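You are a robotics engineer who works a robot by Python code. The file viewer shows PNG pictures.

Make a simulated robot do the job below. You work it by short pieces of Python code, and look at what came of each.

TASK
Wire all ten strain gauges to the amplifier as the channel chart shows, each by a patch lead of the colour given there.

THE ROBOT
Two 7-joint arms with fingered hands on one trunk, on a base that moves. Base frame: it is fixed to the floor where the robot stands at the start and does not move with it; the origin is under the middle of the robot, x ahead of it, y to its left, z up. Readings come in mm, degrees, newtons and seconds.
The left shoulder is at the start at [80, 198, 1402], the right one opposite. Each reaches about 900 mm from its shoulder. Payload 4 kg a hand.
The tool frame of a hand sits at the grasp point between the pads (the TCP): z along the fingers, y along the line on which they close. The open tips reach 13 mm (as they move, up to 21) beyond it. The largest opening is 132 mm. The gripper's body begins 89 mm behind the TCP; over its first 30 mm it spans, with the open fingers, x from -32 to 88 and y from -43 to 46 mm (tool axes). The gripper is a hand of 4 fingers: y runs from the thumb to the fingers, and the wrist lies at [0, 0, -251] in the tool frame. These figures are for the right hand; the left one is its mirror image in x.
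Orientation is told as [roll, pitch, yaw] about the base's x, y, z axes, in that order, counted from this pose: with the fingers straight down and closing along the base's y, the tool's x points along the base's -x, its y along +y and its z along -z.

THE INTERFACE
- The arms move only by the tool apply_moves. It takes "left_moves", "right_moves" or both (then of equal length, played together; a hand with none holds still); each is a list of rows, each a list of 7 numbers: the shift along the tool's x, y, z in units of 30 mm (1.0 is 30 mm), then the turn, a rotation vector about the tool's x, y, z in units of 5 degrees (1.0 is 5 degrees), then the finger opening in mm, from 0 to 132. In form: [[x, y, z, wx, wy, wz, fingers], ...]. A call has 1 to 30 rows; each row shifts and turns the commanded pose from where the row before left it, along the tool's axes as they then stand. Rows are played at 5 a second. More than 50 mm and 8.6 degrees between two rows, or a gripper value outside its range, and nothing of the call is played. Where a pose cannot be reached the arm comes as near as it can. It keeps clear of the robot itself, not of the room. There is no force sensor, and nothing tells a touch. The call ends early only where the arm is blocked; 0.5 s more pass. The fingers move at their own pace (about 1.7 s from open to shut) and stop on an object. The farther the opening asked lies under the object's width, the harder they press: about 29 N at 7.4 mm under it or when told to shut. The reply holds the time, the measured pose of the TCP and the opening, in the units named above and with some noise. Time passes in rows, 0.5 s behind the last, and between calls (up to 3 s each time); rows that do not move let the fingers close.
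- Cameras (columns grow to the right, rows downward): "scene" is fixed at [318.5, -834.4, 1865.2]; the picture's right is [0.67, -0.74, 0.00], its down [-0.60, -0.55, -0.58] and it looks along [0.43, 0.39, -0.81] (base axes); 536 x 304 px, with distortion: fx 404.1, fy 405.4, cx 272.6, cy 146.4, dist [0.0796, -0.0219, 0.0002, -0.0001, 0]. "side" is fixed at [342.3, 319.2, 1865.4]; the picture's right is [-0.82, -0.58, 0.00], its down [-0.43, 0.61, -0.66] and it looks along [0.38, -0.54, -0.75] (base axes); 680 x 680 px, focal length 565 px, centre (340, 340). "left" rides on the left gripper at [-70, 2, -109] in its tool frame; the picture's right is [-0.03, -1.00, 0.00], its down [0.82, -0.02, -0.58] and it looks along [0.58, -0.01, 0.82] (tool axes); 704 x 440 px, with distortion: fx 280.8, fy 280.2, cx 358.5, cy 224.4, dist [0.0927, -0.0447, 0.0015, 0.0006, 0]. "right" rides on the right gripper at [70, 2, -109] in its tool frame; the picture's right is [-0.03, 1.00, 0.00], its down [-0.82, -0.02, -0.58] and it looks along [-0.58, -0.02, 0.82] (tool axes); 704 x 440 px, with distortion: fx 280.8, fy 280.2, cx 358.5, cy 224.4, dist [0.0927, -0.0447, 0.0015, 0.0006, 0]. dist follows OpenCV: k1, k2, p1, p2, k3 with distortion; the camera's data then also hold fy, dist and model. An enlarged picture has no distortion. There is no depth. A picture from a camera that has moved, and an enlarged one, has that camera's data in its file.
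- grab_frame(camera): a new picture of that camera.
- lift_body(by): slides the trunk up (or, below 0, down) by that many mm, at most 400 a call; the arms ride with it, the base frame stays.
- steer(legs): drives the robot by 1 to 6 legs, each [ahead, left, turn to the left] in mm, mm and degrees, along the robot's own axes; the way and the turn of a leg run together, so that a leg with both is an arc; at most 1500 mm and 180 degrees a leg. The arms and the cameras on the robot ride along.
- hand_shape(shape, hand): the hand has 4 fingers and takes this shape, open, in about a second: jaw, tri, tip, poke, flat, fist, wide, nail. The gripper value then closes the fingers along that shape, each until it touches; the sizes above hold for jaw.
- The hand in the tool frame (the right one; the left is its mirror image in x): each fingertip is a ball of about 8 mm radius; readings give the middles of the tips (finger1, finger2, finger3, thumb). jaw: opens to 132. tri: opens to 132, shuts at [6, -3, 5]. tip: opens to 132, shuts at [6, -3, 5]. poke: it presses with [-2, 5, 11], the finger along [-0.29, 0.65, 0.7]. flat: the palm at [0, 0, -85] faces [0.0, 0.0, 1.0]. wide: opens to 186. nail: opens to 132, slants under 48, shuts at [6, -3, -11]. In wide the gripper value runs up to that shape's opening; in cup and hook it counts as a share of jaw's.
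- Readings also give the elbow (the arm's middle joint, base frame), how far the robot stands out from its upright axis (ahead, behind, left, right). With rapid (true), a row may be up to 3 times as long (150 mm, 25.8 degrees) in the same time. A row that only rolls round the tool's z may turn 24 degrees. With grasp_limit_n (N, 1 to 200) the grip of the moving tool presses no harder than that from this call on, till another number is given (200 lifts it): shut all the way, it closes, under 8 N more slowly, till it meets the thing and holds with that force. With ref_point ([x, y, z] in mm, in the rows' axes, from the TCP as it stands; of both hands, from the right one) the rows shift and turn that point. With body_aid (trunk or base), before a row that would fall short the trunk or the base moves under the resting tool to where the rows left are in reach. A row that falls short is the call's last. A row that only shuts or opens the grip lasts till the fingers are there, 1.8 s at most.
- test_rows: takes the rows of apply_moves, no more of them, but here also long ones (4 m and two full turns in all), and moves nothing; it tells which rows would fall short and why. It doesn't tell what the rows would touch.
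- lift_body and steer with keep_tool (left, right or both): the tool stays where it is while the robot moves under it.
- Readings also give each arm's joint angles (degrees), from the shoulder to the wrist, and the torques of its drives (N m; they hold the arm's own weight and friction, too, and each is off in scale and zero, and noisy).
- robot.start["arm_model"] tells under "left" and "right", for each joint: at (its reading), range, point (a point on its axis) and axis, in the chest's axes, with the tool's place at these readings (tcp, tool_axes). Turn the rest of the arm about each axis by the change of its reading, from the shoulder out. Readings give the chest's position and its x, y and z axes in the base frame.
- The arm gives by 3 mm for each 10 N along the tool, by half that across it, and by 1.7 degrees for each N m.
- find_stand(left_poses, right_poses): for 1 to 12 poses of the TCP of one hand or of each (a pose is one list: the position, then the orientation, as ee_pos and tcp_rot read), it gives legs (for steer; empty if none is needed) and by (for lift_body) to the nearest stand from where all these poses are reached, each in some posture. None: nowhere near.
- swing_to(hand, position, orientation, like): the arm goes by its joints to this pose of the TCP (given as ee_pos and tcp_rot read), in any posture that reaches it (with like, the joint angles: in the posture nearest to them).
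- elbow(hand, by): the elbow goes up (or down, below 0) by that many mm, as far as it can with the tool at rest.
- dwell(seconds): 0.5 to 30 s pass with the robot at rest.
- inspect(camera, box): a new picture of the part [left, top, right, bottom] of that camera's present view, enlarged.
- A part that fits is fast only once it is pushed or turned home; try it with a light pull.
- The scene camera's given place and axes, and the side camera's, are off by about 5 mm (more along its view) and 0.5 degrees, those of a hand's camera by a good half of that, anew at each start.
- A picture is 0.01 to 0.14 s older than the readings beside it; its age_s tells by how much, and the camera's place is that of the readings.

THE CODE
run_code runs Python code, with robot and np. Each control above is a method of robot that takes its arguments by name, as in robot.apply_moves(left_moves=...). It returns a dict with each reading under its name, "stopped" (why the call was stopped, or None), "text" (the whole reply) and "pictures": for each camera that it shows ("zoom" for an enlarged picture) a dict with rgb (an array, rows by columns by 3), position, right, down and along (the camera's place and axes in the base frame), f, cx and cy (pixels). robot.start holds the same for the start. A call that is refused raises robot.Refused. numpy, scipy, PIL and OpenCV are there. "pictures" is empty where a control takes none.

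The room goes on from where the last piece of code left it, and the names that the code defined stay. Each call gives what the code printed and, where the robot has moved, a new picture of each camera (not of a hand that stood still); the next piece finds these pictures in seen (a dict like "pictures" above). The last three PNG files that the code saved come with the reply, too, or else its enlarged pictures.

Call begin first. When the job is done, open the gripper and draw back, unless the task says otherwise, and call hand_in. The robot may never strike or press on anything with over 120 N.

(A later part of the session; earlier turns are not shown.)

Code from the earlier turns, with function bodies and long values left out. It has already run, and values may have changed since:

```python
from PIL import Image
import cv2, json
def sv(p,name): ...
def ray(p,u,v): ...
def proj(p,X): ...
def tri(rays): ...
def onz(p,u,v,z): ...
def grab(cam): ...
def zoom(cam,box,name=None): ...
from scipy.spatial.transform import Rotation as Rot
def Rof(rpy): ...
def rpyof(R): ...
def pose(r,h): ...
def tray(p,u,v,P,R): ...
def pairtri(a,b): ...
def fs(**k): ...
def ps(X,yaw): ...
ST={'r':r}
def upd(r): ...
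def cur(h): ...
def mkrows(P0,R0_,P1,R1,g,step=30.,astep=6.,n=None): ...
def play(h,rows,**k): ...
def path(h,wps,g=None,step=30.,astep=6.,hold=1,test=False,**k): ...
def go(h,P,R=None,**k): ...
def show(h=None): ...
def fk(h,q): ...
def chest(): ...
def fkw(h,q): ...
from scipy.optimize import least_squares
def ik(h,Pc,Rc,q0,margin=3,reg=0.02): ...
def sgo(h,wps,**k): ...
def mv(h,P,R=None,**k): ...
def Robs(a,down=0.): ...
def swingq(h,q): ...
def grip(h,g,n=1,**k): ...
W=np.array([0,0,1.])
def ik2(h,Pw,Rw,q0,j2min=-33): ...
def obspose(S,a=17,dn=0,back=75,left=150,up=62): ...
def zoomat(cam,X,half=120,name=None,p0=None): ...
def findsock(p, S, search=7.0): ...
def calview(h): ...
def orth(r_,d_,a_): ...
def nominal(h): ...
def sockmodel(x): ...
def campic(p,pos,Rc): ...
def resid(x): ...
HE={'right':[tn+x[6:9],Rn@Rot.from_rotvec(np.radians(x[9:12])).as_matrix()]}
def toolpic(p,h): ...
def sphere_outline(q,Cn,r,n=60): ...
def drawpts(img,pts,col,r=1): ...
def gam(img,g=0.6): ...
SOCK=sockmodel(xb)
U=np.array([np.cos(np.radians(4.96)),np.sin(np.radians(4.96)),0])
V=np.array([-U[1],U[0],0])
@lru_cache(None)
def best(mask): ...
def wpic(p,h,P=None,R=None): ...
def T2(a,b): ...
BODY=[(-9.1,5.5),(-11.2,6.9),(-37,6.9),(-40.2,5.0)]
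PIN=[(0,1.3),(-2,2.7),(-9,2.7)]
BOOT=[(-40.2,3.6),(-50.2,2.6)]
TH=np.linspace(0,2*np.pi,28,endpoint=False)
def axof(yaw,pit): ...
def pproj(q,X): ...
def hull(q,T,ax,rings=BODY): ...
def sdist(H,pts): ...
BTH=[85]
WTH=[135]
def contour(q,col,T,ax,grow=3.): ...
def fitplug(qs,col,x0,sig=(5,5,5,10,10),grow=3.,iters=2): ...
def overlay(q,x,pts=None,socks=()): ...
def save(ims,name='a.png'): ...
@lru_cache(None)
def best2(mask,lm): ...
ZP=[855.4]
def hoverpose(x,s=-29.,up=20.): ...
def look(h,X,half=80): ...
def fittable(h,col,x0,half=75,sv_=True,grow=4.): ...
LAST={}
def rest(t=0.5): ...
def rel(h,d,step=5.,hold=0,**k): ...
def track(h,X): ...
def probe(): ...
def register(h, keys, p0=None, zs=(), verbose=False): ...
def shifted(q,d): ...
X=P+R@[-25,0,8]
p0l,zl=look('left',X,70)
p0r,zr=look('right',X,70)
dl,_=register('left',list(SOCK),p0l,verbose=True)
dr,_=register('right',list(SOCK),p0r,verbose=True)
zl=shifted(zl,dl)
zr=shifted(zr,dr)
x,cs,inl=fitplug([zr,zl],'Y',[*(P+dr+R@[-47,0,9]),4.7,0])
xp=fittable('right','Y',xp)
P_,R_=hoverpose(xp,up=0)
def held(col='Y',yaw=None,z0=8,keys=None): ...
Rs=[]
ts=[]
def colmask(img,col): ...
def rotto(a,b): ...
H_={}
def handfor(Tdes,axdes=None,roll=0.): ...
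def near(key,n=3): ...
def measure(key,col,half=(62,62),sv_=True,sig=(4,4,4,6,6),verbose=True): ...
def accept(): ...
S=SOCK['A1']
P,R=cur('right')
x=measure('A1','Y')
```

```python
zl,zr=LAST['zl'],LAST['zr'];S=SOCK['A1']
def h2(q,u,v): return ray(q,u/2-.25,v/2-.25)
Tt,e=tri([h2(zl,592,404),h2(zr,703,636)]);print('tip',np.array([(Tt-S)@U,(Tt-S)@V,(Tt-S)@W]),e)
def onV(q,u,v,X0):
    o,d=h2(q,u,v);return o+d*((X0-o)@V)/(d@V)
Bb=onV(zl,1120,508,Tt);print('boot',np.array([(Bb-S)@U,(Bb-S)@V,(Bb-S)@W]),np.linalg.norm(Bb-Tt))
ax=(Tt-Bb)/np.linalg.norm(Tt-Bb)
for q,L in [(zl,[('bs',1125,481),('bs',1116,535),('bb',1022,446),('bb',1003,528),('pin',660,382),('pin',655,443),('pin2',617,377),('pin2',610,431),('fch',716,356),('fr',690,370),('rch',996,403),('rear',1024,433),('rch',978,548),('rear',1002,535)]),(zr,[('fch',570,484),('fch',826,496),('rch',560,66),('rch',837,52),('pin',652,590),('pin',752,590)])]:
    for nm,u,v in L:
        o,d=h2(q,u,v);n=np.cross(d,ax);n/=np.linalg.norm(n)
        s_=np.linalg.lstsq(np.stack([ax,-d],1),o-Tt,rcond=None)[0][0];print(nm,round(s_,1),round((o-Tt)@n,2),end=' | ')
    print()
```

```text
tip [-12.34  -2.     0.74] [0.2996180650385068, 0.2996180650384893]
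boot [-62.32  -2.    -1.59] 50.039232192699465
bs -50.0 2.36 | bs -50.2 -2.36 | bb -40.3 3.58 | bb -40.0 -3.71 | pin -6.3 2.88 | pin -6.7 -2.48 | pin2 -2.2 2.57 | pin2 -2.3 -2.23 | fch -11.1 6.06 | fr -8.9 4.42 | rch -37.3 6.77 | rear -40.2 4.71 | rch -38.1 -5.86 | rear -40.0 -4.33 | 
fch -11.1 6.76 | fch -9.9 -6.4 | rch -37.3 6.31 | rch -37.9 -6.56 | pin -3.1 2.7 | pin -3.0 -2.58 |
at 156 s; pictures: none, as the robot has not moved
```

```python
BODY[:]=[(-9,4.6),(-11,6.55),(-37.4,6.55),(-40.1,4.5)];PIN[:]=[(0,0.9),(-0.8,1.9),(-2.3,2.55),(-9,2.6)];BOOT[:]=[(-40.1,3.6),(-50.1,2.4)]
ZP[0]=855.2
def frame(x):
    ax=axof(*x[3:]);a=np.cross(ax,W);a/=np.linalg.norm(a);return np.stack([ax,a,np.cross(ax,a)])
def samples(q,x,hide):
    F=frame(x);out=[];HH={}
    for nm,rings in (('body',BODY),('pin',PIN),('boot',BOOT)):
        L=np.vstack([np.stack([np.full(len(TH),s),r*np.cos(TH),r*np.sin(TH)],1) for s,r in rings])
        uv=pproj(q,x[:3]+L@F);idx=cv2.convexHull(uv.astype(np.float32),returnPoints=False)[:,0];HH[nm]=(uv[idx],L[idx])
    k=q['f']/((x[:3]-20*F[0]-q['position'])@q['along'])
    for nm,(Hh,L) in HH.items():
        e=np.roll(Hh,-1,0)-Hh;le=np.linalg.norm(e,axis=1);cum=np.r_[0,np.cumsum(le)];cen=Hh.mean(0)
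        for t in np.arange(0,cum[-1],0.6*k):
            i=min(np.searchsorted(cum,t,'right')-1,len(le)-1);f=(t-cum[i])/le[i];l=L[i]*(1-f)+L[(i+1)%len(L)]*f
            p=Hh[i]+e[i]*f;n=np.array([e[i,1],-e[i,0]])/le[i]
            if n@(p-cen)<0:n=-n
            if nm=='body':
                if hide[0]<l[0]<hide[1]: continue
                if sdist(HH['boot'][0],p[None])[0]<0.5*k: continue
            if nm=='pin' and sdist(HH['body'][0],p[None])[0]<0.7*k: continue
            if nm=='boot':
                axd=pproj(q,x[:3]+F[0]*-40)[0]-pproj(q,x[:3]+F[0]*-50)[0];axd/=np.linalg.norm(axd)
                if abs(n@axd)>0.5: continue
            if nm=='pin' and -l[0]<hide[2]: continue
            out.append((l,p,n,{'body':0,'pin':1,'boot':2}[nm]))
    return [np.array(z) for z in zip(*out)]+[k]
def edgefit(qs,x0,hides,xprior=None,sig=(3,3,3,5,5),sched=(0.9,0.7,0.5,0.35,0.25,0.25)):
    x=np.array(x0,float);xprior=x.copy() if xprior is None else np.array(xprior);sig=np.array(sig,float)
    ims=[cv2.GaussianBlur((255*(q['rgb']/255.)**0.6).astype(np.float32),(0,0),1.0) for q in qs]
    for sg in sched:
        obs=[]
        for q,im,hd in zip(qs,ims,hides):
            L,p,n,part,k=samples(q,x,hd)
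            ts=np.arange(-np.ceil(2.5*sg*k)-1,np.ceil(2.5*sg*k)+1.01,0.5);tn_=np.stack([-n[:,1],n[:,0]],1);prof=0
            for o in (-1.5,0,1.5):
                pts=(p[:,None]+ts[None,:,None]*n[:,None]+o*tn_[:,None]).astype(np.float32)
                prof=prof+cv2.remap(im,pts[...,0],pts[...,1],cv2.INTER_LINEAR,borderMode=cv2.BORDER_REPLICATE)/3
            g=np.linalg.norm(prof[:,2:]-prof[:,:-2],axis=2);tt=ts[1:-1]
            pk=(g>=np.roll(g,1,1))&(g>=np.roll(g,-1,1));pk[:,0]=pk[:,-1]=False
            sc=np.sqrt(g)*pk*np.exp(-.5*(tt/(sg*k))**2);j=sc.argmax(1);gm=g[np.arange(len(j)),j]
            Hh,Ww=im.shape[:2];ok=(sc.max(1)>0)&(gm>1.5)&(p[:,0]>3)&(p[:,1]>3)&(p[:,0]<Ww-4)&(p[:,1]<Hh-4)
            w=np.clip(gm/8.,0.2,1)
            obs.append((q,L[ok],(p+tt[j][:,None]*n)[ok],n[ok],w[ok],k,part[ok]))
        def f(x):
            F=frame(x);out=[]
            for q,L,pe,n,w,k,part in obs:
                d=((pproj(q,x[:3]+L@F)-pe)*n).sum(1)/k;c_=sg*0.7
                out.append(np.sign(d)*np.sqrt(np.log1p((d/c_)**2))*c_/0.25*np.sqrt(w))
            return np.concatenate(out+[(x-xprior)/sig])
        x=least_squares(f,x,max_nfev=15).x
    F=frame(x);st=[]
    for q,L,pe,n,w,k,part in obs:
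        d=((pproj(q,x[:3]+L@F)-pe)*n).sum(1)/k;st.append([int((np.abs(d[part==i])<0.25).sum()) for i in range(3)])
    return x,[o[2] for o in obs],st
HIDE=[(-38,-24,0),(-37,-13,0)]
def rep(x,S): e=x[:3]-S;return f"gap {-e@U:.2f} left {e@V:.2f} up {e@W:.2f} yaw {x[3]-4.96:.2f} pitch {x[4]:.2f}"
xc,cs,inl=fitplug([zr,zl],'Y',LAST['x']);print(rep(xc,S))
for d in ([0,0,0,0,0],[.7,.7,.7,2,2],[-.7,-.7,-.7,-2,-2],[.7,-.7,.7,2,-2]):
    xe,pe,st=edgefit([zr,zl],xc+d,HIDE);print(rep(xe,S),st)
save([overlay(zr,xe,np.repeat(pe[0],2,0),[S]),overlay(zl,xe,np.repeat(pe[1],2,0),[S])])
```

```text
gap 12.17 left -2.12 up 0.77 yaw 0.27 pitch 2.32
gap 12.40 left -2.18 up 0.67 yaw 0.12 pitch 3.12 [[42, 15, 2], [27, 26, 19]]
gap 12.39 left -2.17 up 0.68 yaw 0.17 pitch 3.16 [[43, 15, 1], [26, 25, 20]]
gap 12.39 left -2.18 up 0.65 yaw 0.09 pitch 3.12 [[41, 15, 2], [25, 26, 20]]
gap 13.02 left -1.56 up 0.28 yaw 2.35 pitch -1.97 [[51, 7, 5], [20, 21, 12]]
at 156 s; pictures: a.png
```

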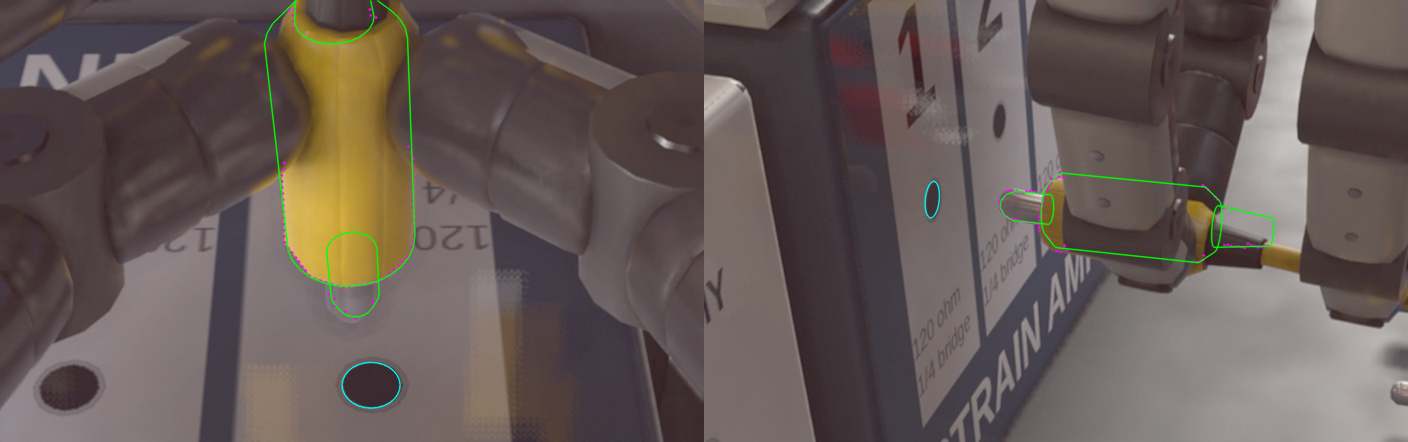

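```python
def measure(key,col,half=(78,66),sv_=True,verbose=False,x0=None,ref=None):
    P,R=cur('right');S=SOCK[key];T0=P+R@H_['tip'];a0=R@H_['ax']
    X=(T0-50*a0+S+4*U)/2 if np.linalg.norm(T0-S)<30 else T0-25*a0
    p0l,zl=look('left',X,half[1]);p0r,zr=look('right',X-3*U,half[0])
    dl,ol=register('left',near(key,4),p0l,[zl],verbose);dr,orr=register('right',near(key,6),p0r,[zr],verbose)
    zl=shifted(zl,dl);zr=shifted(zr,dr)
    xi=np.array([*(T0+dr),np.degrees(np.arctan2(a0[1],a0[0])),np.degrees(np.arcsin(a0[2]))]) if x0 is None else np.array(x0)
    starts=[xi]
    try:
        xc,cs,inl=fitplug([zr,zl],col,xi,sig=(3,3,3,4,4));starts+=[xc,xc+[0,0,0,0,2.5],xc+[0,0,0,0,-2.5]]
    except Exception as e: print('colour fit failed',e)
    hid=max(0,(xi[:3]-S)@U+1.0)
    res=[edgefit([zr,zl],s_,[(-38,-24,hid),(-37,-13,hid)]) for s_ in starts]
    x,pe,st=max(res,key=lambda r_:np.sum(r_[2]))
    tt=R.T@(x[:3]-P-dr)
    print(key,rep(x,S),st,'tip/tool',tt.round(1),'socks',''.join(k for q,k,uv,sg in orr if sg>.5),len(orr),'/',''.join(k for q,k,uv,sg in ol if sg>.5),len(ol))
    LAST.update(x=x,dr=dr,dl=dl,zr=zr,zl=zl,tt=tt,ax=R.T@axof(*x[3:]),st=st,ims=[overlay(z_,x,None,[SOCK[k] for k in near(key,1)]) for z_ in (zr,zl)])
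    if sv_: save(LAST['ims'])
    return x
def correct(key,gap,rot=True,gain=1.0,step=4.):
    x=LAST['x'];P,R=cur('right');S=SOCK[key];Pt=P+LAST['dr']
    dR=rotto(axof(*x[3:]),U) if rot else np.eye(3)
    e=S-gap*U-x[:3];e=(e@U)*U+gain*(e-(e@U)*U)
    P1=x[:3]+e+dR@(Pt-x[:3])
    go('right',P+(P1-Pt),dR@R,step=step,astep=2.,hold=2)
x=measure('A1','Y');accept()
correct('A1',8);x=measure('A1','Y');accept()
correct('A1',4,rot=False);x=measure('A1','Y');accept()
rest();x=measure('A1','Y')
```

```text
A1 gap 12.43 left -2.43 up 0.31 yaw -0.86 pitch 1.74 [[45, 11, 31], [32, 22, 15]] tip/tool [-49.7  -0.2  12.2] socks A1A2 10 / A1A2 6
A1 gap 8.46 left 0.32 up 0.36 yaw 0.03 pitch 0.85 [[50, 15, 30], [28, 20, 26]] tip/tool [-49.9  -0.2  12. ] socks A1 8 / A1 4
A1 gap 2.94 left 0.38 up -0.95 yaw 0.23 pitch 1.21 [[56, 14, 31], [18, 15, 28]] tip/tool [-49.9  -0.1  11.8] socks A1 8 / A1 4
A1 gap 2.86 left 0.31 up -1.01 yaw 0.18 pitch 1.17 [[55, 14, 30], [26, 16, 20]] tip/tool [-49.9  -0.1  11.8] socks A1 8 / A1 4
at 160 s; pictures: scene, right, side, a.png
```

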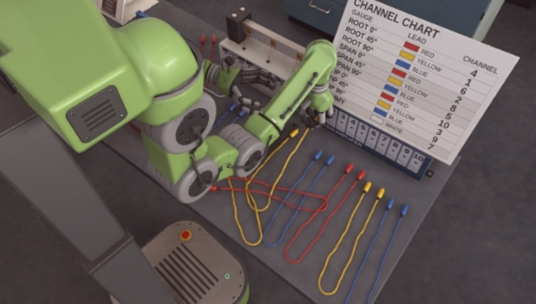

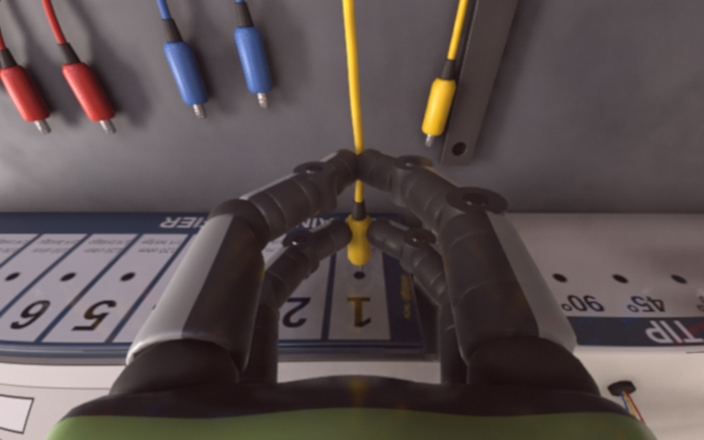

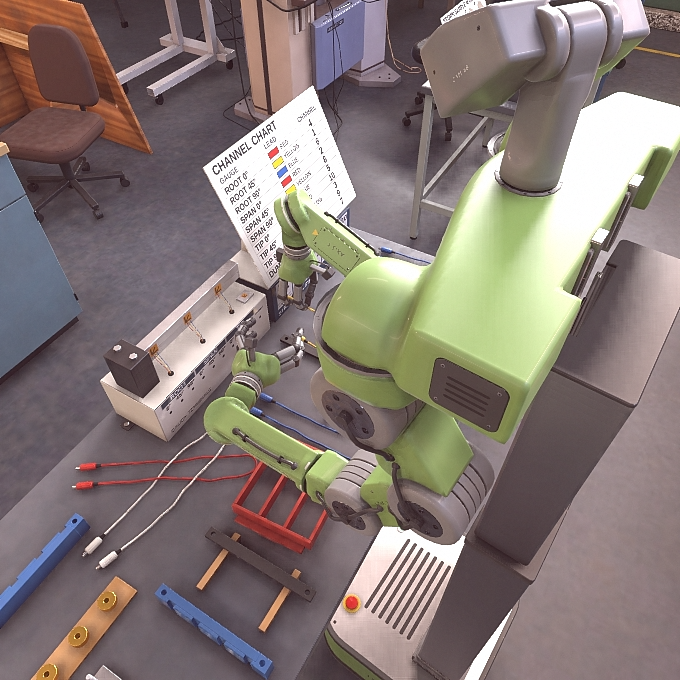

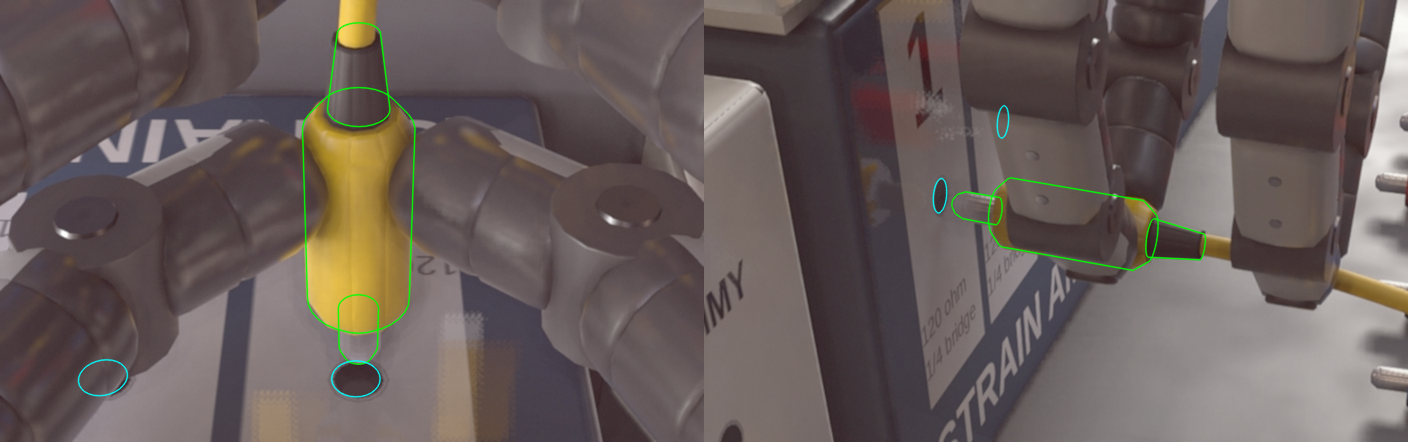

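```python
correct('A1',2.5,rot=False,gain=0.8);x=measure('A1','Y');accept()
outs=[]
for d in (5,4,3):
    rel('right',d*U,step=2,hold=2);x=measure('A1','Y');print(ST['r']['right_joint torques'],ST['r']['right_fingertips']);outs.append(np.hstack(LAST['ims']))
Image.fromarray(np.vstack(outs)).save('a.png')
```

```text
A1 gap 2.69 left -0.48 up 0.50 yaw 0.28 pitch 1.26 [[55, 13, 30], [22, 15, 23]] tip/tool [-49.9  -0.1  11.8] socks  7 / A1 4
A1 gap -1.93 left 0.26 up 0.28 yaw 1.23 pitch 7.80 [[44, 2, 34], [21, 8, 19]] tip/tool [-49.2   0.8  12.7] socks  6 /  2
[0.55, 15.8, 10.98, 5.52, 0.05, -0.33, -0.08] [[18.2, 6.4, 6.5], [-17.7, 9.1, 3.8], [-18.1, -8.6, 4.4], [19.5, -4.9, 5.6]]
A1 gap -2.89 left -0.07 up 0.33 yaw 0.85 pitch 10.09 [[45, 0, 33], [21, 1, 18]] tip/tool [-47.4   0.4  12.5] socks  6 /  2
[-0.02, 18.94, 11.48, 5.68, 0.14, -0.56, 0.02] [[18.2, 6.4, 6.5], [-17.7, 9.1, 3.8], [-18.1, -8.6, 4.4], [19.5, -4.9, 5.6]]
A1 gap -2.96 left 0.28 up 0.95 yaw 1.64 pitch 14.65 [[36, 0, 31], [21, 0, 20]] tip/tool [-44.5   0.7  11.6] socks  5 /  2
[0.16, 18.54, 11.76, 6.03, 0.02, -0.7, -0.04] [[18.7, 6.6, 5.8], [-17.7, 9.1, 3.8], [-18.1, -6.5, 3.4], [19.5, -4.9, 5.6]]
at 164 s; pictures: scene, right, side, a.png
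```

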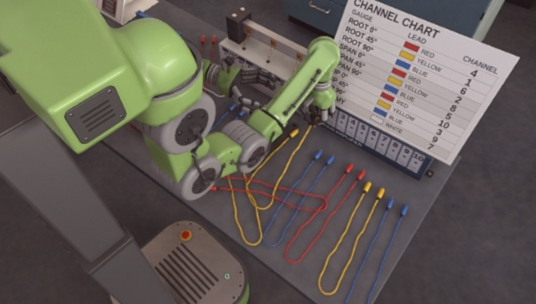

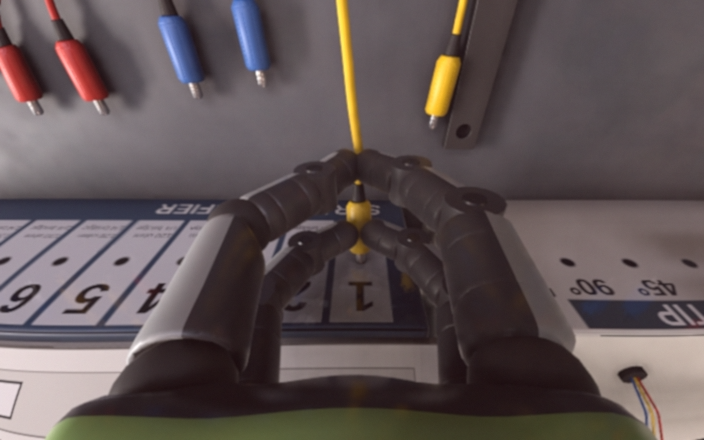

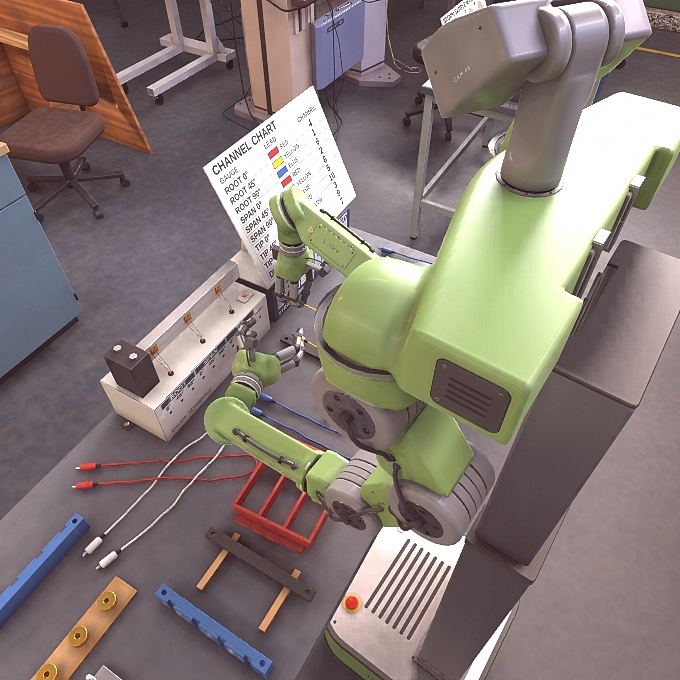

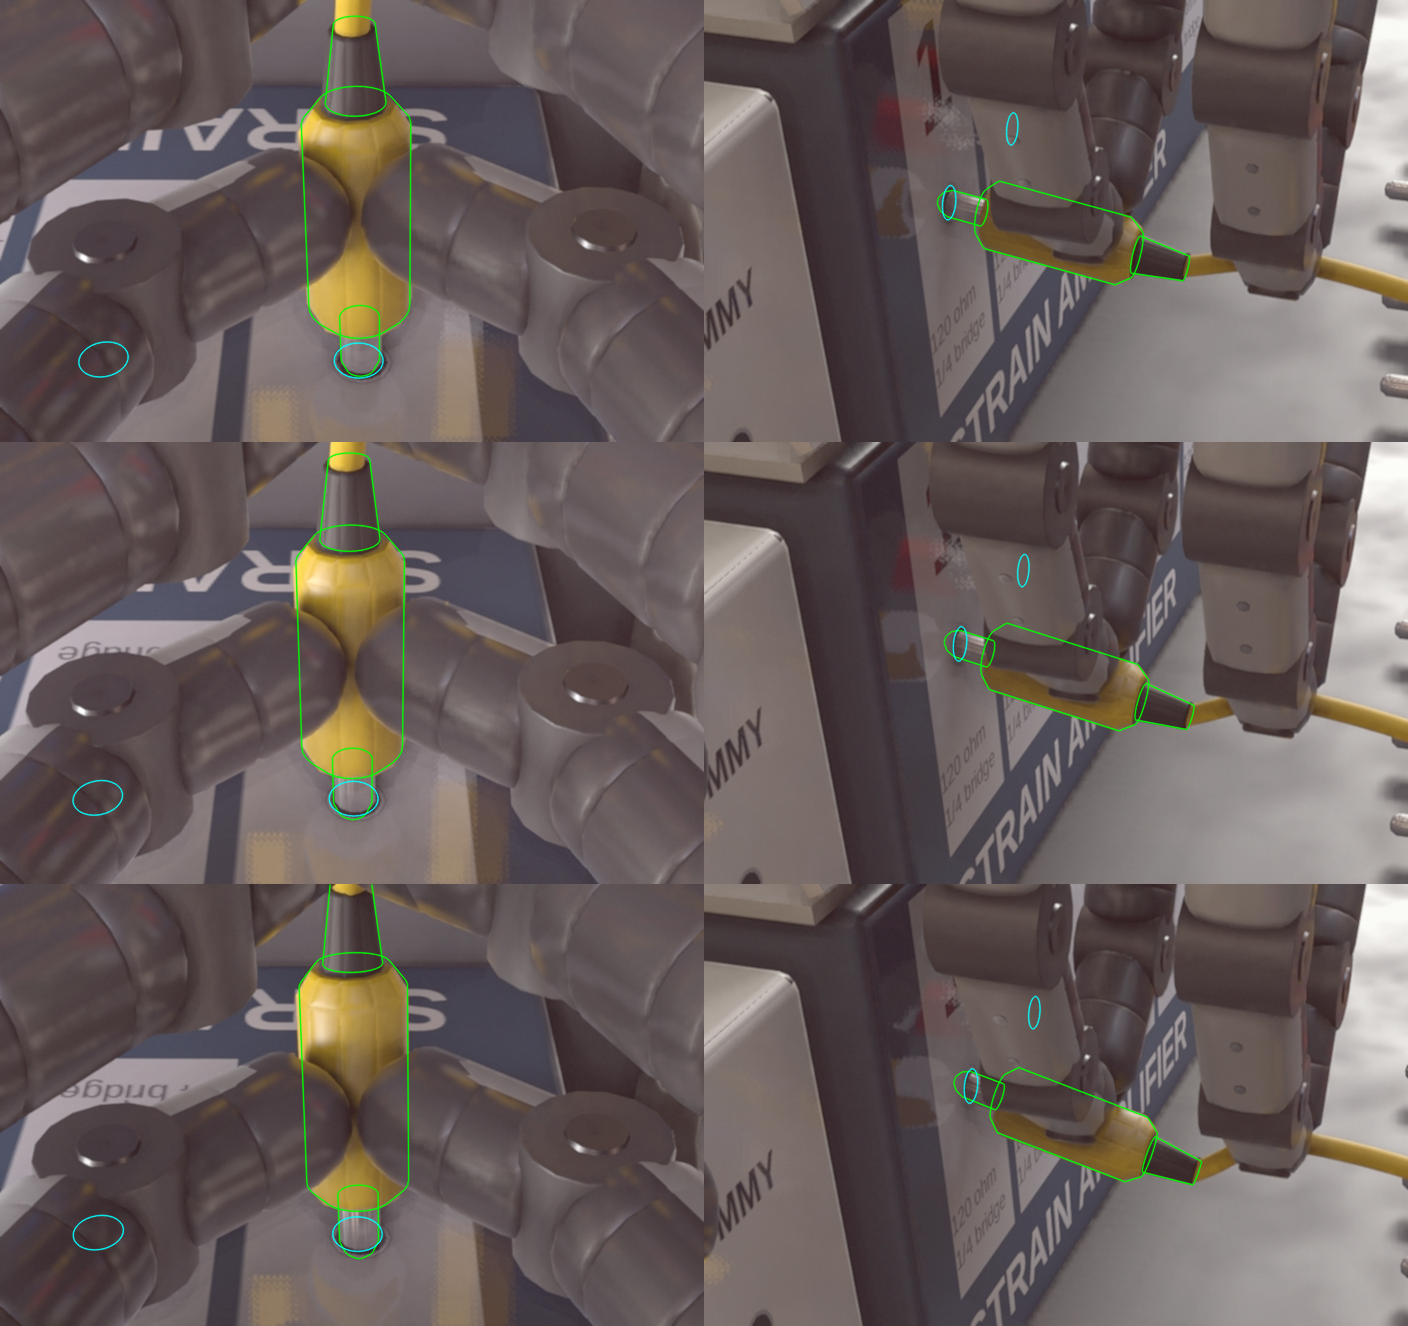

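```python
rel('right',-25*U,step=3,hold=2)
P,R=cur('right')
p0l,zl=look('left',P+R@[0,0,8],60);p0r,zr=look('right',P+R@[0,0,8],90)
save([gam(zr['rgb'],.6),gam(zl['rgb'],.6)]);print(ST['r']['right_fingertips'])
```

```text
[[18.5, 4.4, 6.4], [-18.4, 7.3, 3.6], [-18.0, -5.5, 3.2], [18.9, -4.0, 4.8]]
at 166 s; pictures: scene, right, side, a.png
```

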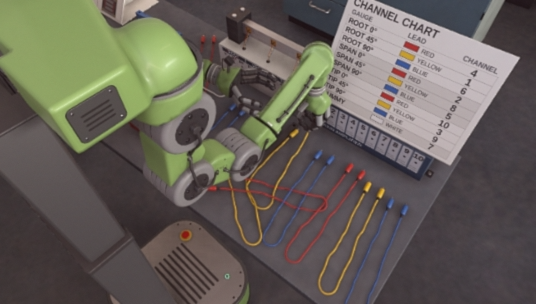

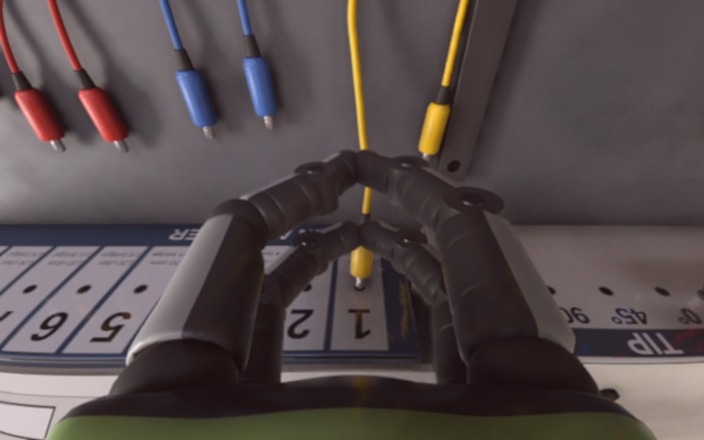

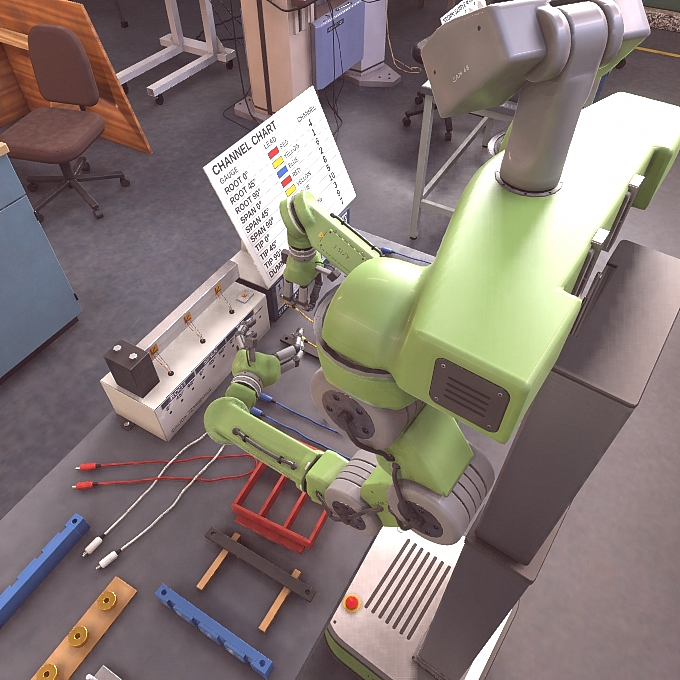

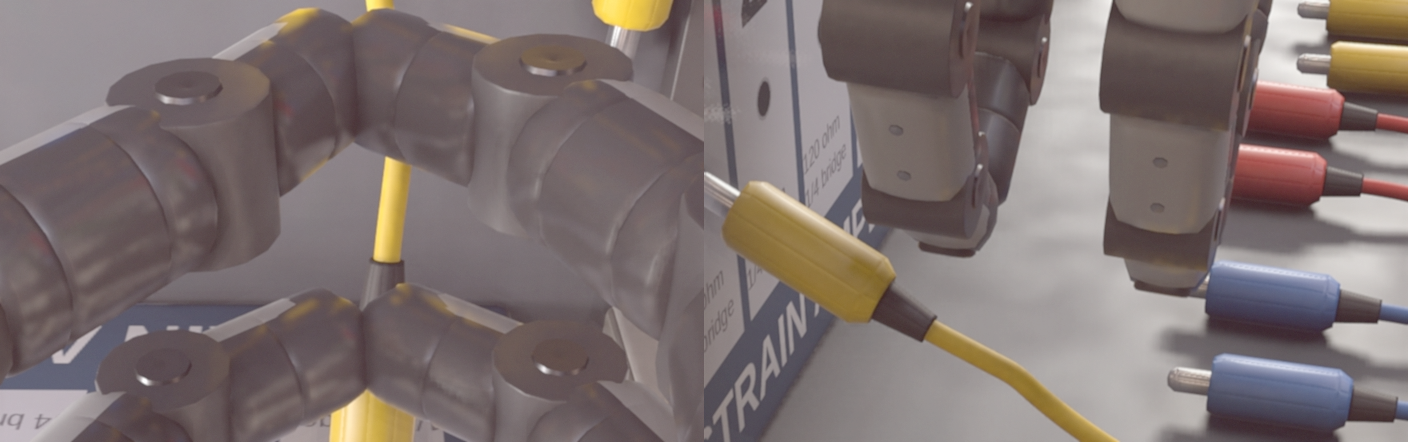

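```python
grip('right',30,3,grasp_limit_n=200)
def measure_free(key,col,x0,half=(78,66),hide=((0,0),(0,0))):
    S=SOCK[key];X=np.array(x0[:3])-25*axof(*x0[3:])
    p0l,zl=look('left',X,half[1]);p0r,zr=look('right',X,half[0])
    dl,ol=register('left',near(key,4),p0l,[zl]);dr,orr=register('right',near(key,6),p0r,[zr])
    zl=shifted(zl,dl);zr=shifted(zr,dr)
    xc,cs,inl=fitplug([zr,zl],col,x0,sig=(3,3,3,10,10),grow=6,iters=3)
    hid=max(0,(xc[:3]-S)@U+1.5)
    x,pe,st=edgefit([zr,zl],xc,[(*hide[0],hid),(*hide[1],hid)])
    print(key,rep(xc,S),'|',rep(x,S),st)
    LAST.update(x=x,dr=dr,dl=dl,zr=zr,zl=zl,ims=[overlay(z_,x,None,[SOCK[k] for k in near(key,1)]) for z_ in (zr,zl)]);save(LAST['ims']);return x
x=measure_free('A1','Y',[*(SOCK['A1']+3*U),5,22])
```

```text
A1 gap -0.87 left -0.00 up 0.69 yaw -5.09 pitch 24.86 | gap -0.81 left 0.08 up 0.32 yaw -5.14 pitch 24.12 [[98, 7, 32], [79, 12, 23]]
at 168 s; pictures: scene, right, side, a.png
```

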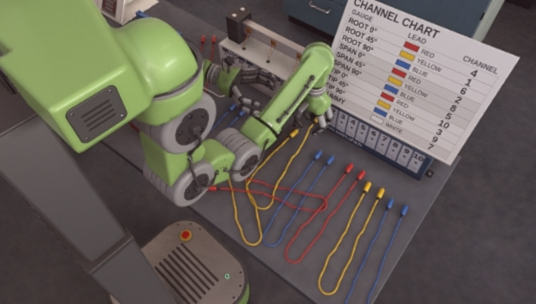

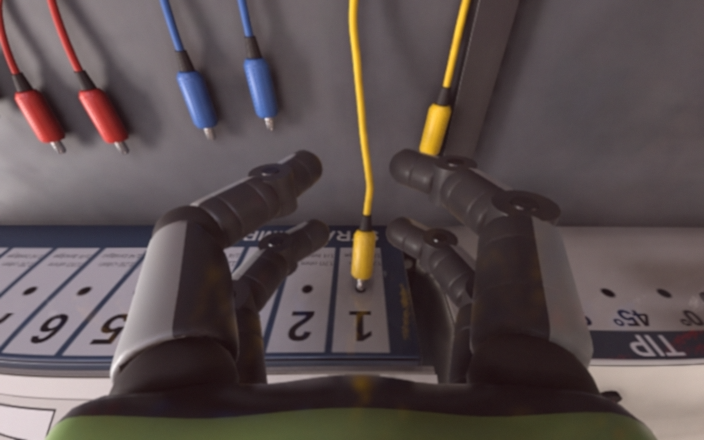

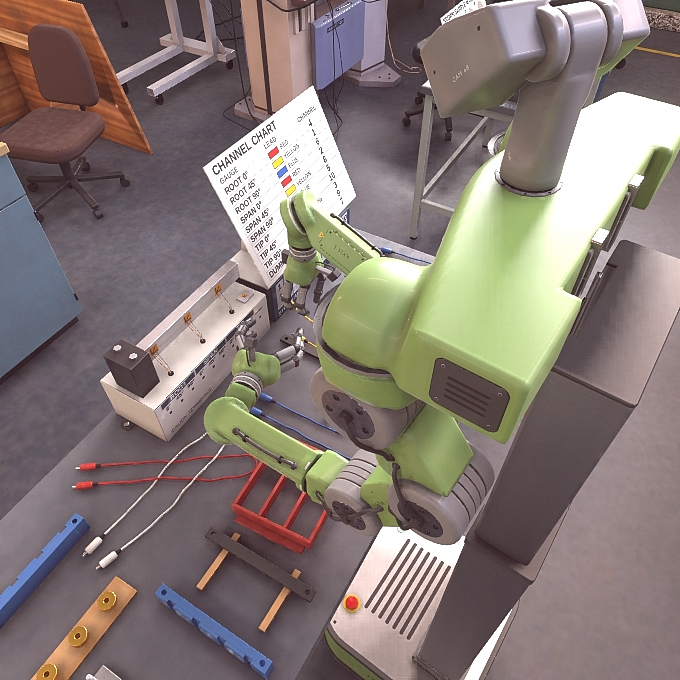

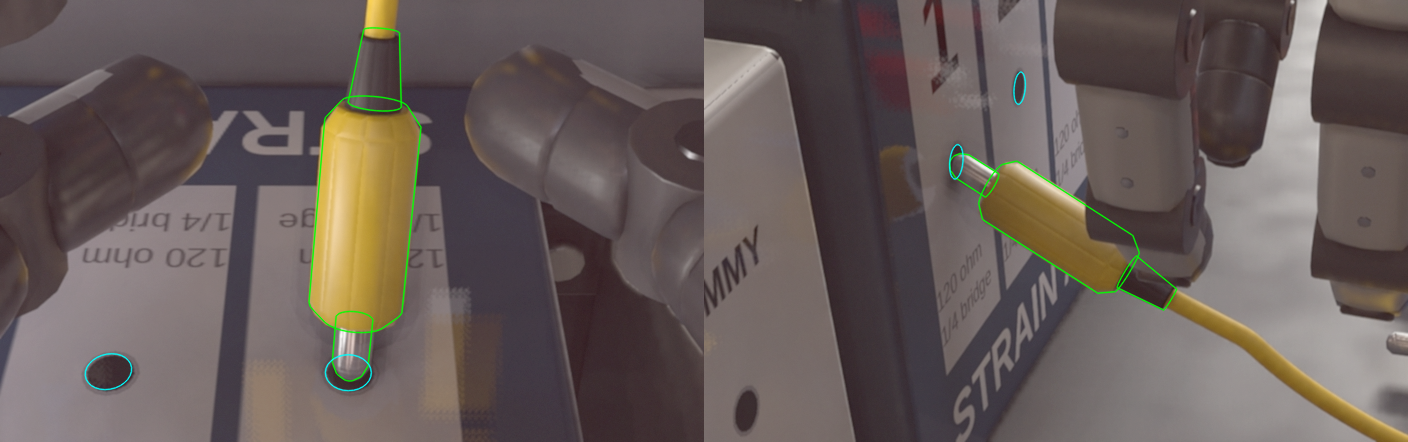

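```python
ax=axof(*x[3:]);pin=x[:3]-29*ax-LAST['dr']
yv=np.cross(W,ax);yv/=np.linalg.norm(yv);Rg=np.stack([-ax,yv,np.cross(-ax,yv)],1);print(rpyof(Rg))
Pg=pin-Rg@np.array([-18,0,5.5])
sgo('right',[(Pg-Rg[:,2]*14-6*ax,Rg),(Pg,Rg)],step=5,astep=4,hold=2);show('right')
x=measure_free('A1','Y',x,hide=((0,0),(-37,-13)));P,R=cur('right');print('pinch in tool',R.T@(x[:3]-29*axof(*x[3:])-P-LAST['dr']))
```

```text
[ -0.   -24.12  -0.18]
right [978.0, -398.5, 903.7] [0.2, -24.1, -0.1] w 28.3 q [-2.7, -14.1, 34.7, 91.9, 145.0, 107.2, 58.2] el [579.5, -410.2, 1050.9]
base [446.8, -214.9, -0.1] chest [450.5, -215.1, 1358.0] t 170.1
A1 gap -1.63 left -0.00 up 0.18 yaw -4.59 pitch 23.65 | gap -1.79 left -0.38 up -0.15 yaw -5.65 pitch 23.03 [[107, 1, 28], [21, 8, 17]]
pinch in tool [-18.97  -0.59   5.62]
at 170 s; pictures: scene, right, side, a.png
```

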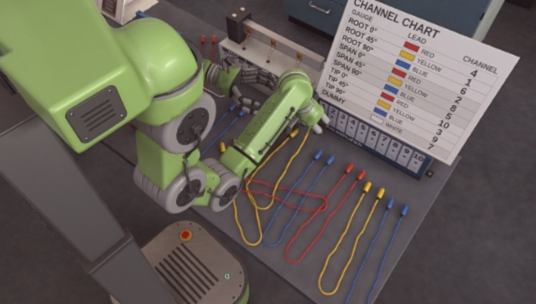

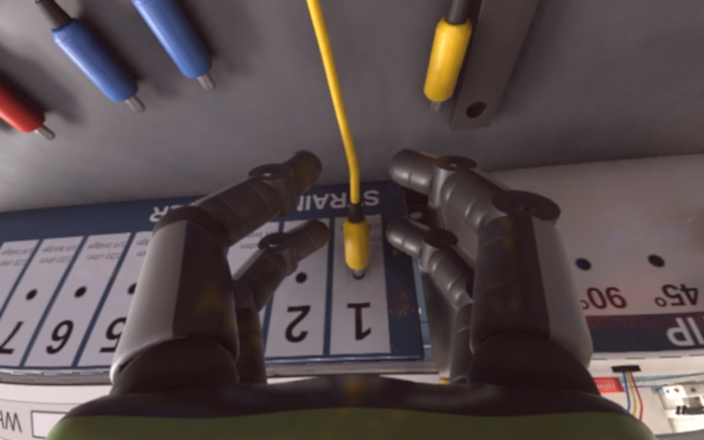

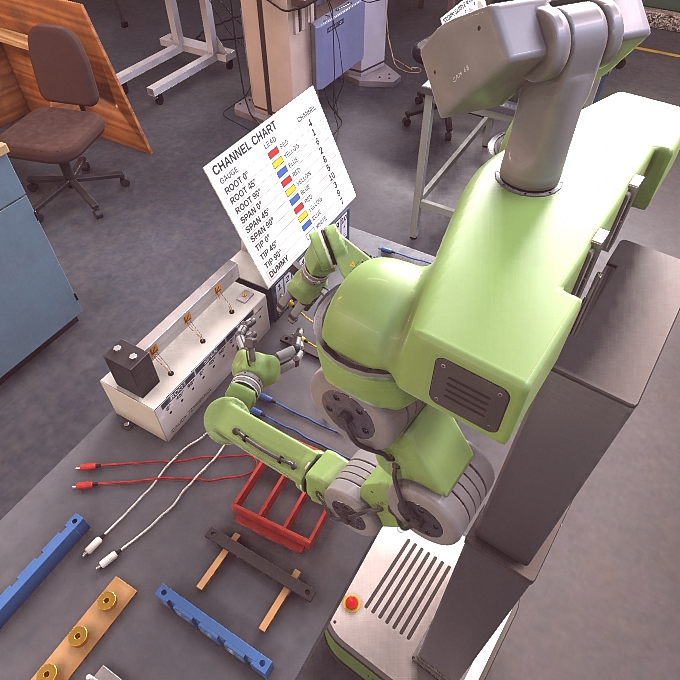

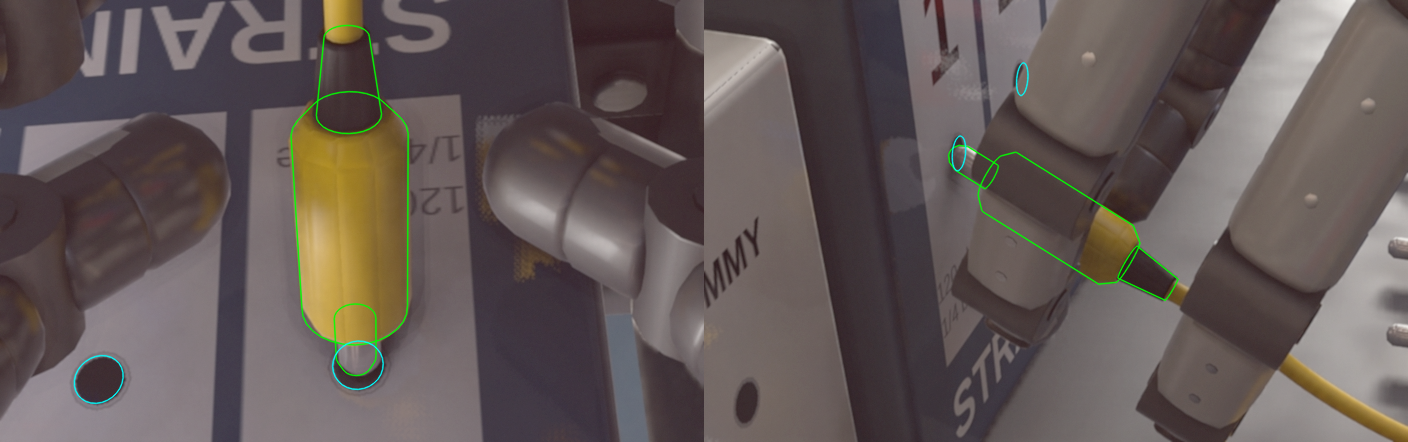

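```python
grip('right',0,3,grasp_limit_n=20);print(ST['r']['right_fingertips']);rest();print(ST['r']['right_fingertips'])
rel('right',-10*U,step=3,hold=1)
H_['tip']=np.array([-47.8,-0.3,5.6]);H_['ax']=np.array([-1.,0,0])
mv('right',*handfor(SOCK['A1']-11*U),step=5,astep=3,hold=2);print(ST['r']['right_fingertips'])
x=measure('A1','Y');accept();print(H_)
```

```text
[[18.6, 10.0, 5.1], [-18.0, 12.8, 4.7], [-18.4, -11.4, 3.5], [18.9, -2.4, 4.2]]
[[18.2, 8.8, 5.9], [-18.4, 11.9, 5.5], [-18.4, -11.4, 3.5], [17.4, -0.8, 5.5]]
[[18.2, 8.8, 5.9], [-18.4, 11.9, 5.5], [-18.4, -11.4, 3.5], [17.4, -0.8, 5.5]]
A1 gap 10.18 left -0.36 up -0.22 yaw -2.40 pitch -0.07 [[63, 15, 32], [16, 20, 29]] tip/tool [-47.5  -0.4   5.4] socks A1A2 10 / A1 4
{'tip': array([-47.5 ,  -0.39,   5.35]), 'ax': array([-1.  , -0.04,  0.  ])}
at 176 s; pictures: scene, right, side, a.png
```

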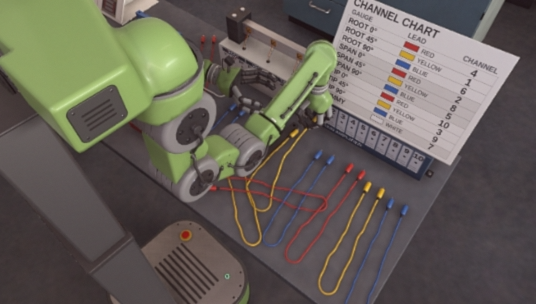

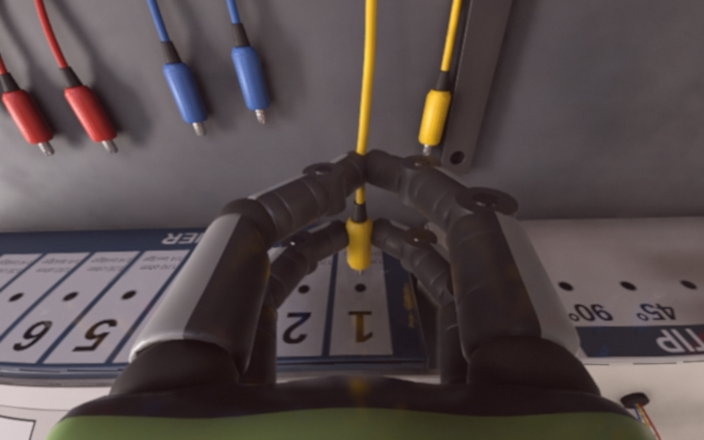

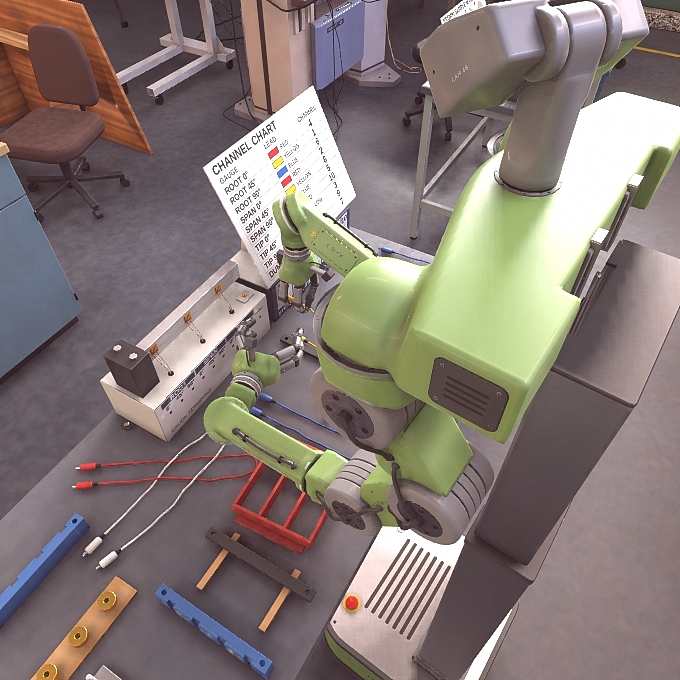

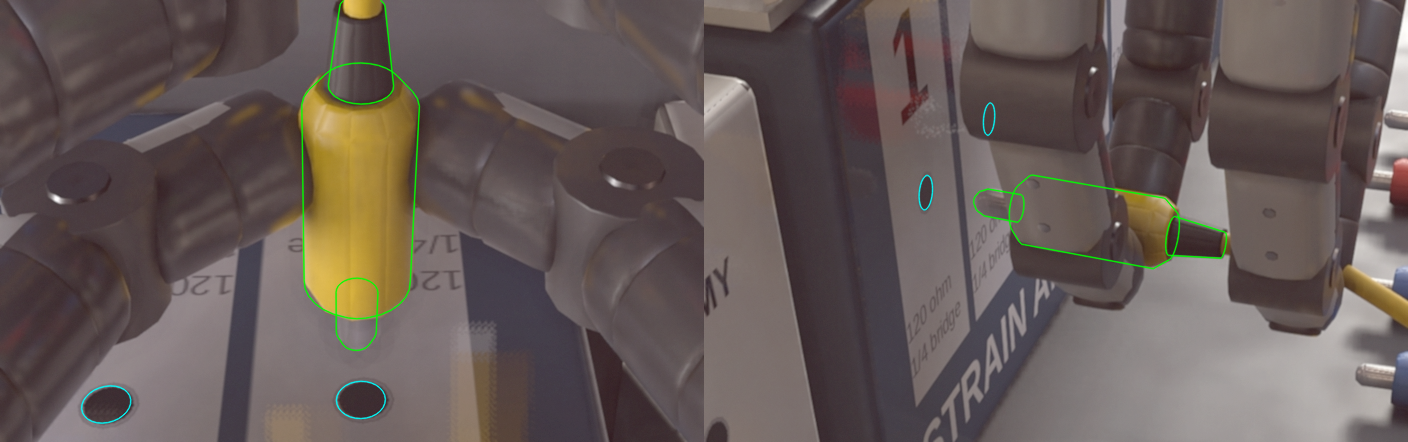

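```python
def servo(key,col,gap=3.,tol=0.55,maxit=6):
    for i in range(maxit):
        x=LAST['x'];e=x[:3]-SOCK[key];g=-e@U;ang=max(abs(x[3]-4.96),abs(x[4]))
        if g<gap+1.5 and np.hypot(e@V,e@W)<tol and ang<3: return True
        big=g>gap+4 or ang>2.5
        correct(key,max(gap,min(g,7)) if (g>9 or ang>2.5) else gap,rot=(big and ang>1),gain=1.0 if big else 0.75)
        measure(key,col);accept()
    e=LAST['x'][:3]-SOCK[key];return np.hypot(e@V,e@W)<tol+0.3
print(servo('A1','Y'))
outs=[]
for d in (4,2,2,2,2):
    rel('right',d*U,step=2,hold=2);x=measure('A1','Y');print('   ',ST['r']['right_ee_pos'],ST['r']['right_joint torques'],[f[1] for f in ST['r']['right_fingertips']]);outs.append(np.hstack(LAST['ims']))
    if abs(x[4])>6: break
Image.fromarray(np.vstack(outs[-2:])).save('a.png')
```

```text
A1 gap 6.51 left -0.23 up -0.46 yaw 0.08 pitch -0.23 [[66, 14, 32], [18, 21, 29]] tip/tool [-47.8  -0.4   5.6] socks A1 7 / A1 4
A1 gap 4.56 left 0.38 up 0.33 yaw 0.36 pitch 0.53 [[63, 14, 28], [15, 16, 19]] tip/tool [-47.2  -0.2   4.9] socks A1 7 / A1 4
A1 gap 2.12 left 0.07 up 0.70 yaw 0.45 pitch 0.66 [[61, 14, 28], [22, 16, 18]] tip/tool [-47.1  -0.1   4.7] socks  5 / A1 4
A1 gap 2.79 left -0.11 up -0.15 yaw 0.32 pitch 0.53 [[64, 14, 31], [25, 17, 18]] tip/tool [-47.2  -0.2   4.8] socks A1 7 / A1 4
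True
A1 gap -1.26 left -0.01 up 0.01 yaw -0.17 pitch 1.91 [[60, 5, 31], [17, 14, 27]] tip/tool [-47.7  -0.6   4.3] socks  5 /  2
    [975.9, -403.0, 922.6] [0.12, 15.74, 10.42, 5.27, 0.21, 0.06, -0.03] [8.8, 11.9, -11.4, -0.8]
A1 gap -2.25 left 0.05 up 0.00 yaw 0.07 pitch 0.98 [[65, 2, 33], [21, 9, 25]] tip/tool [-47.6  -0.4   4.7] socks  6 /  2
    [977.0, -403.7, 922.4] [-0.06, 18.66, 11.71, 5.36, -0.02, -0.3, -0.01] [8.8, 11.9, -11.4, -0.8]
A1 gap -3.78 left 0.06 up -0.04 yaw 0.23 pitch 0.55 [[62, 0, 32], [19, 5, 26]] tip/tool [-47.5  -0.3   5. ] socks  6 /  2
    [978.7, -404.4, 922.7] [0.44, 20.72, 12.12, 5.81, 0.04, -0.73, 0.04] [8.8, 11.9, -11.4, -0.8]
A1 gap -5.47 left 0.10 up -0.77 yaw -0.15 pitch -0.32 [[63, 0, 31], [19, 0, 30]] tip/tool [-47.8  -0.5   5.5] socks  6 /  2
    [979.9, -404.3, 922.0] [-0.26, 21.45, 12.41, 6.88, 0.23, -0.97, 0.05] [8.8, 11.9, -11.4, -0.8]
A1 gap -6.85 left 0.02 up -1.24 yaw -0.00 pitch 0.25 [[59, 0, 31], [22, 0, 30]] tip/tool [-48.   -0.3   5.3] socks  5 /  2
    [981.5, -405.0, 923.1] [-0.27, 23.84, 13.1, 6.42, 0.08, -1.18, 0.04] [8.8, 11.9, -11.4, 0.0]
at 186 s; pictures: scene, right, side, a.png
```

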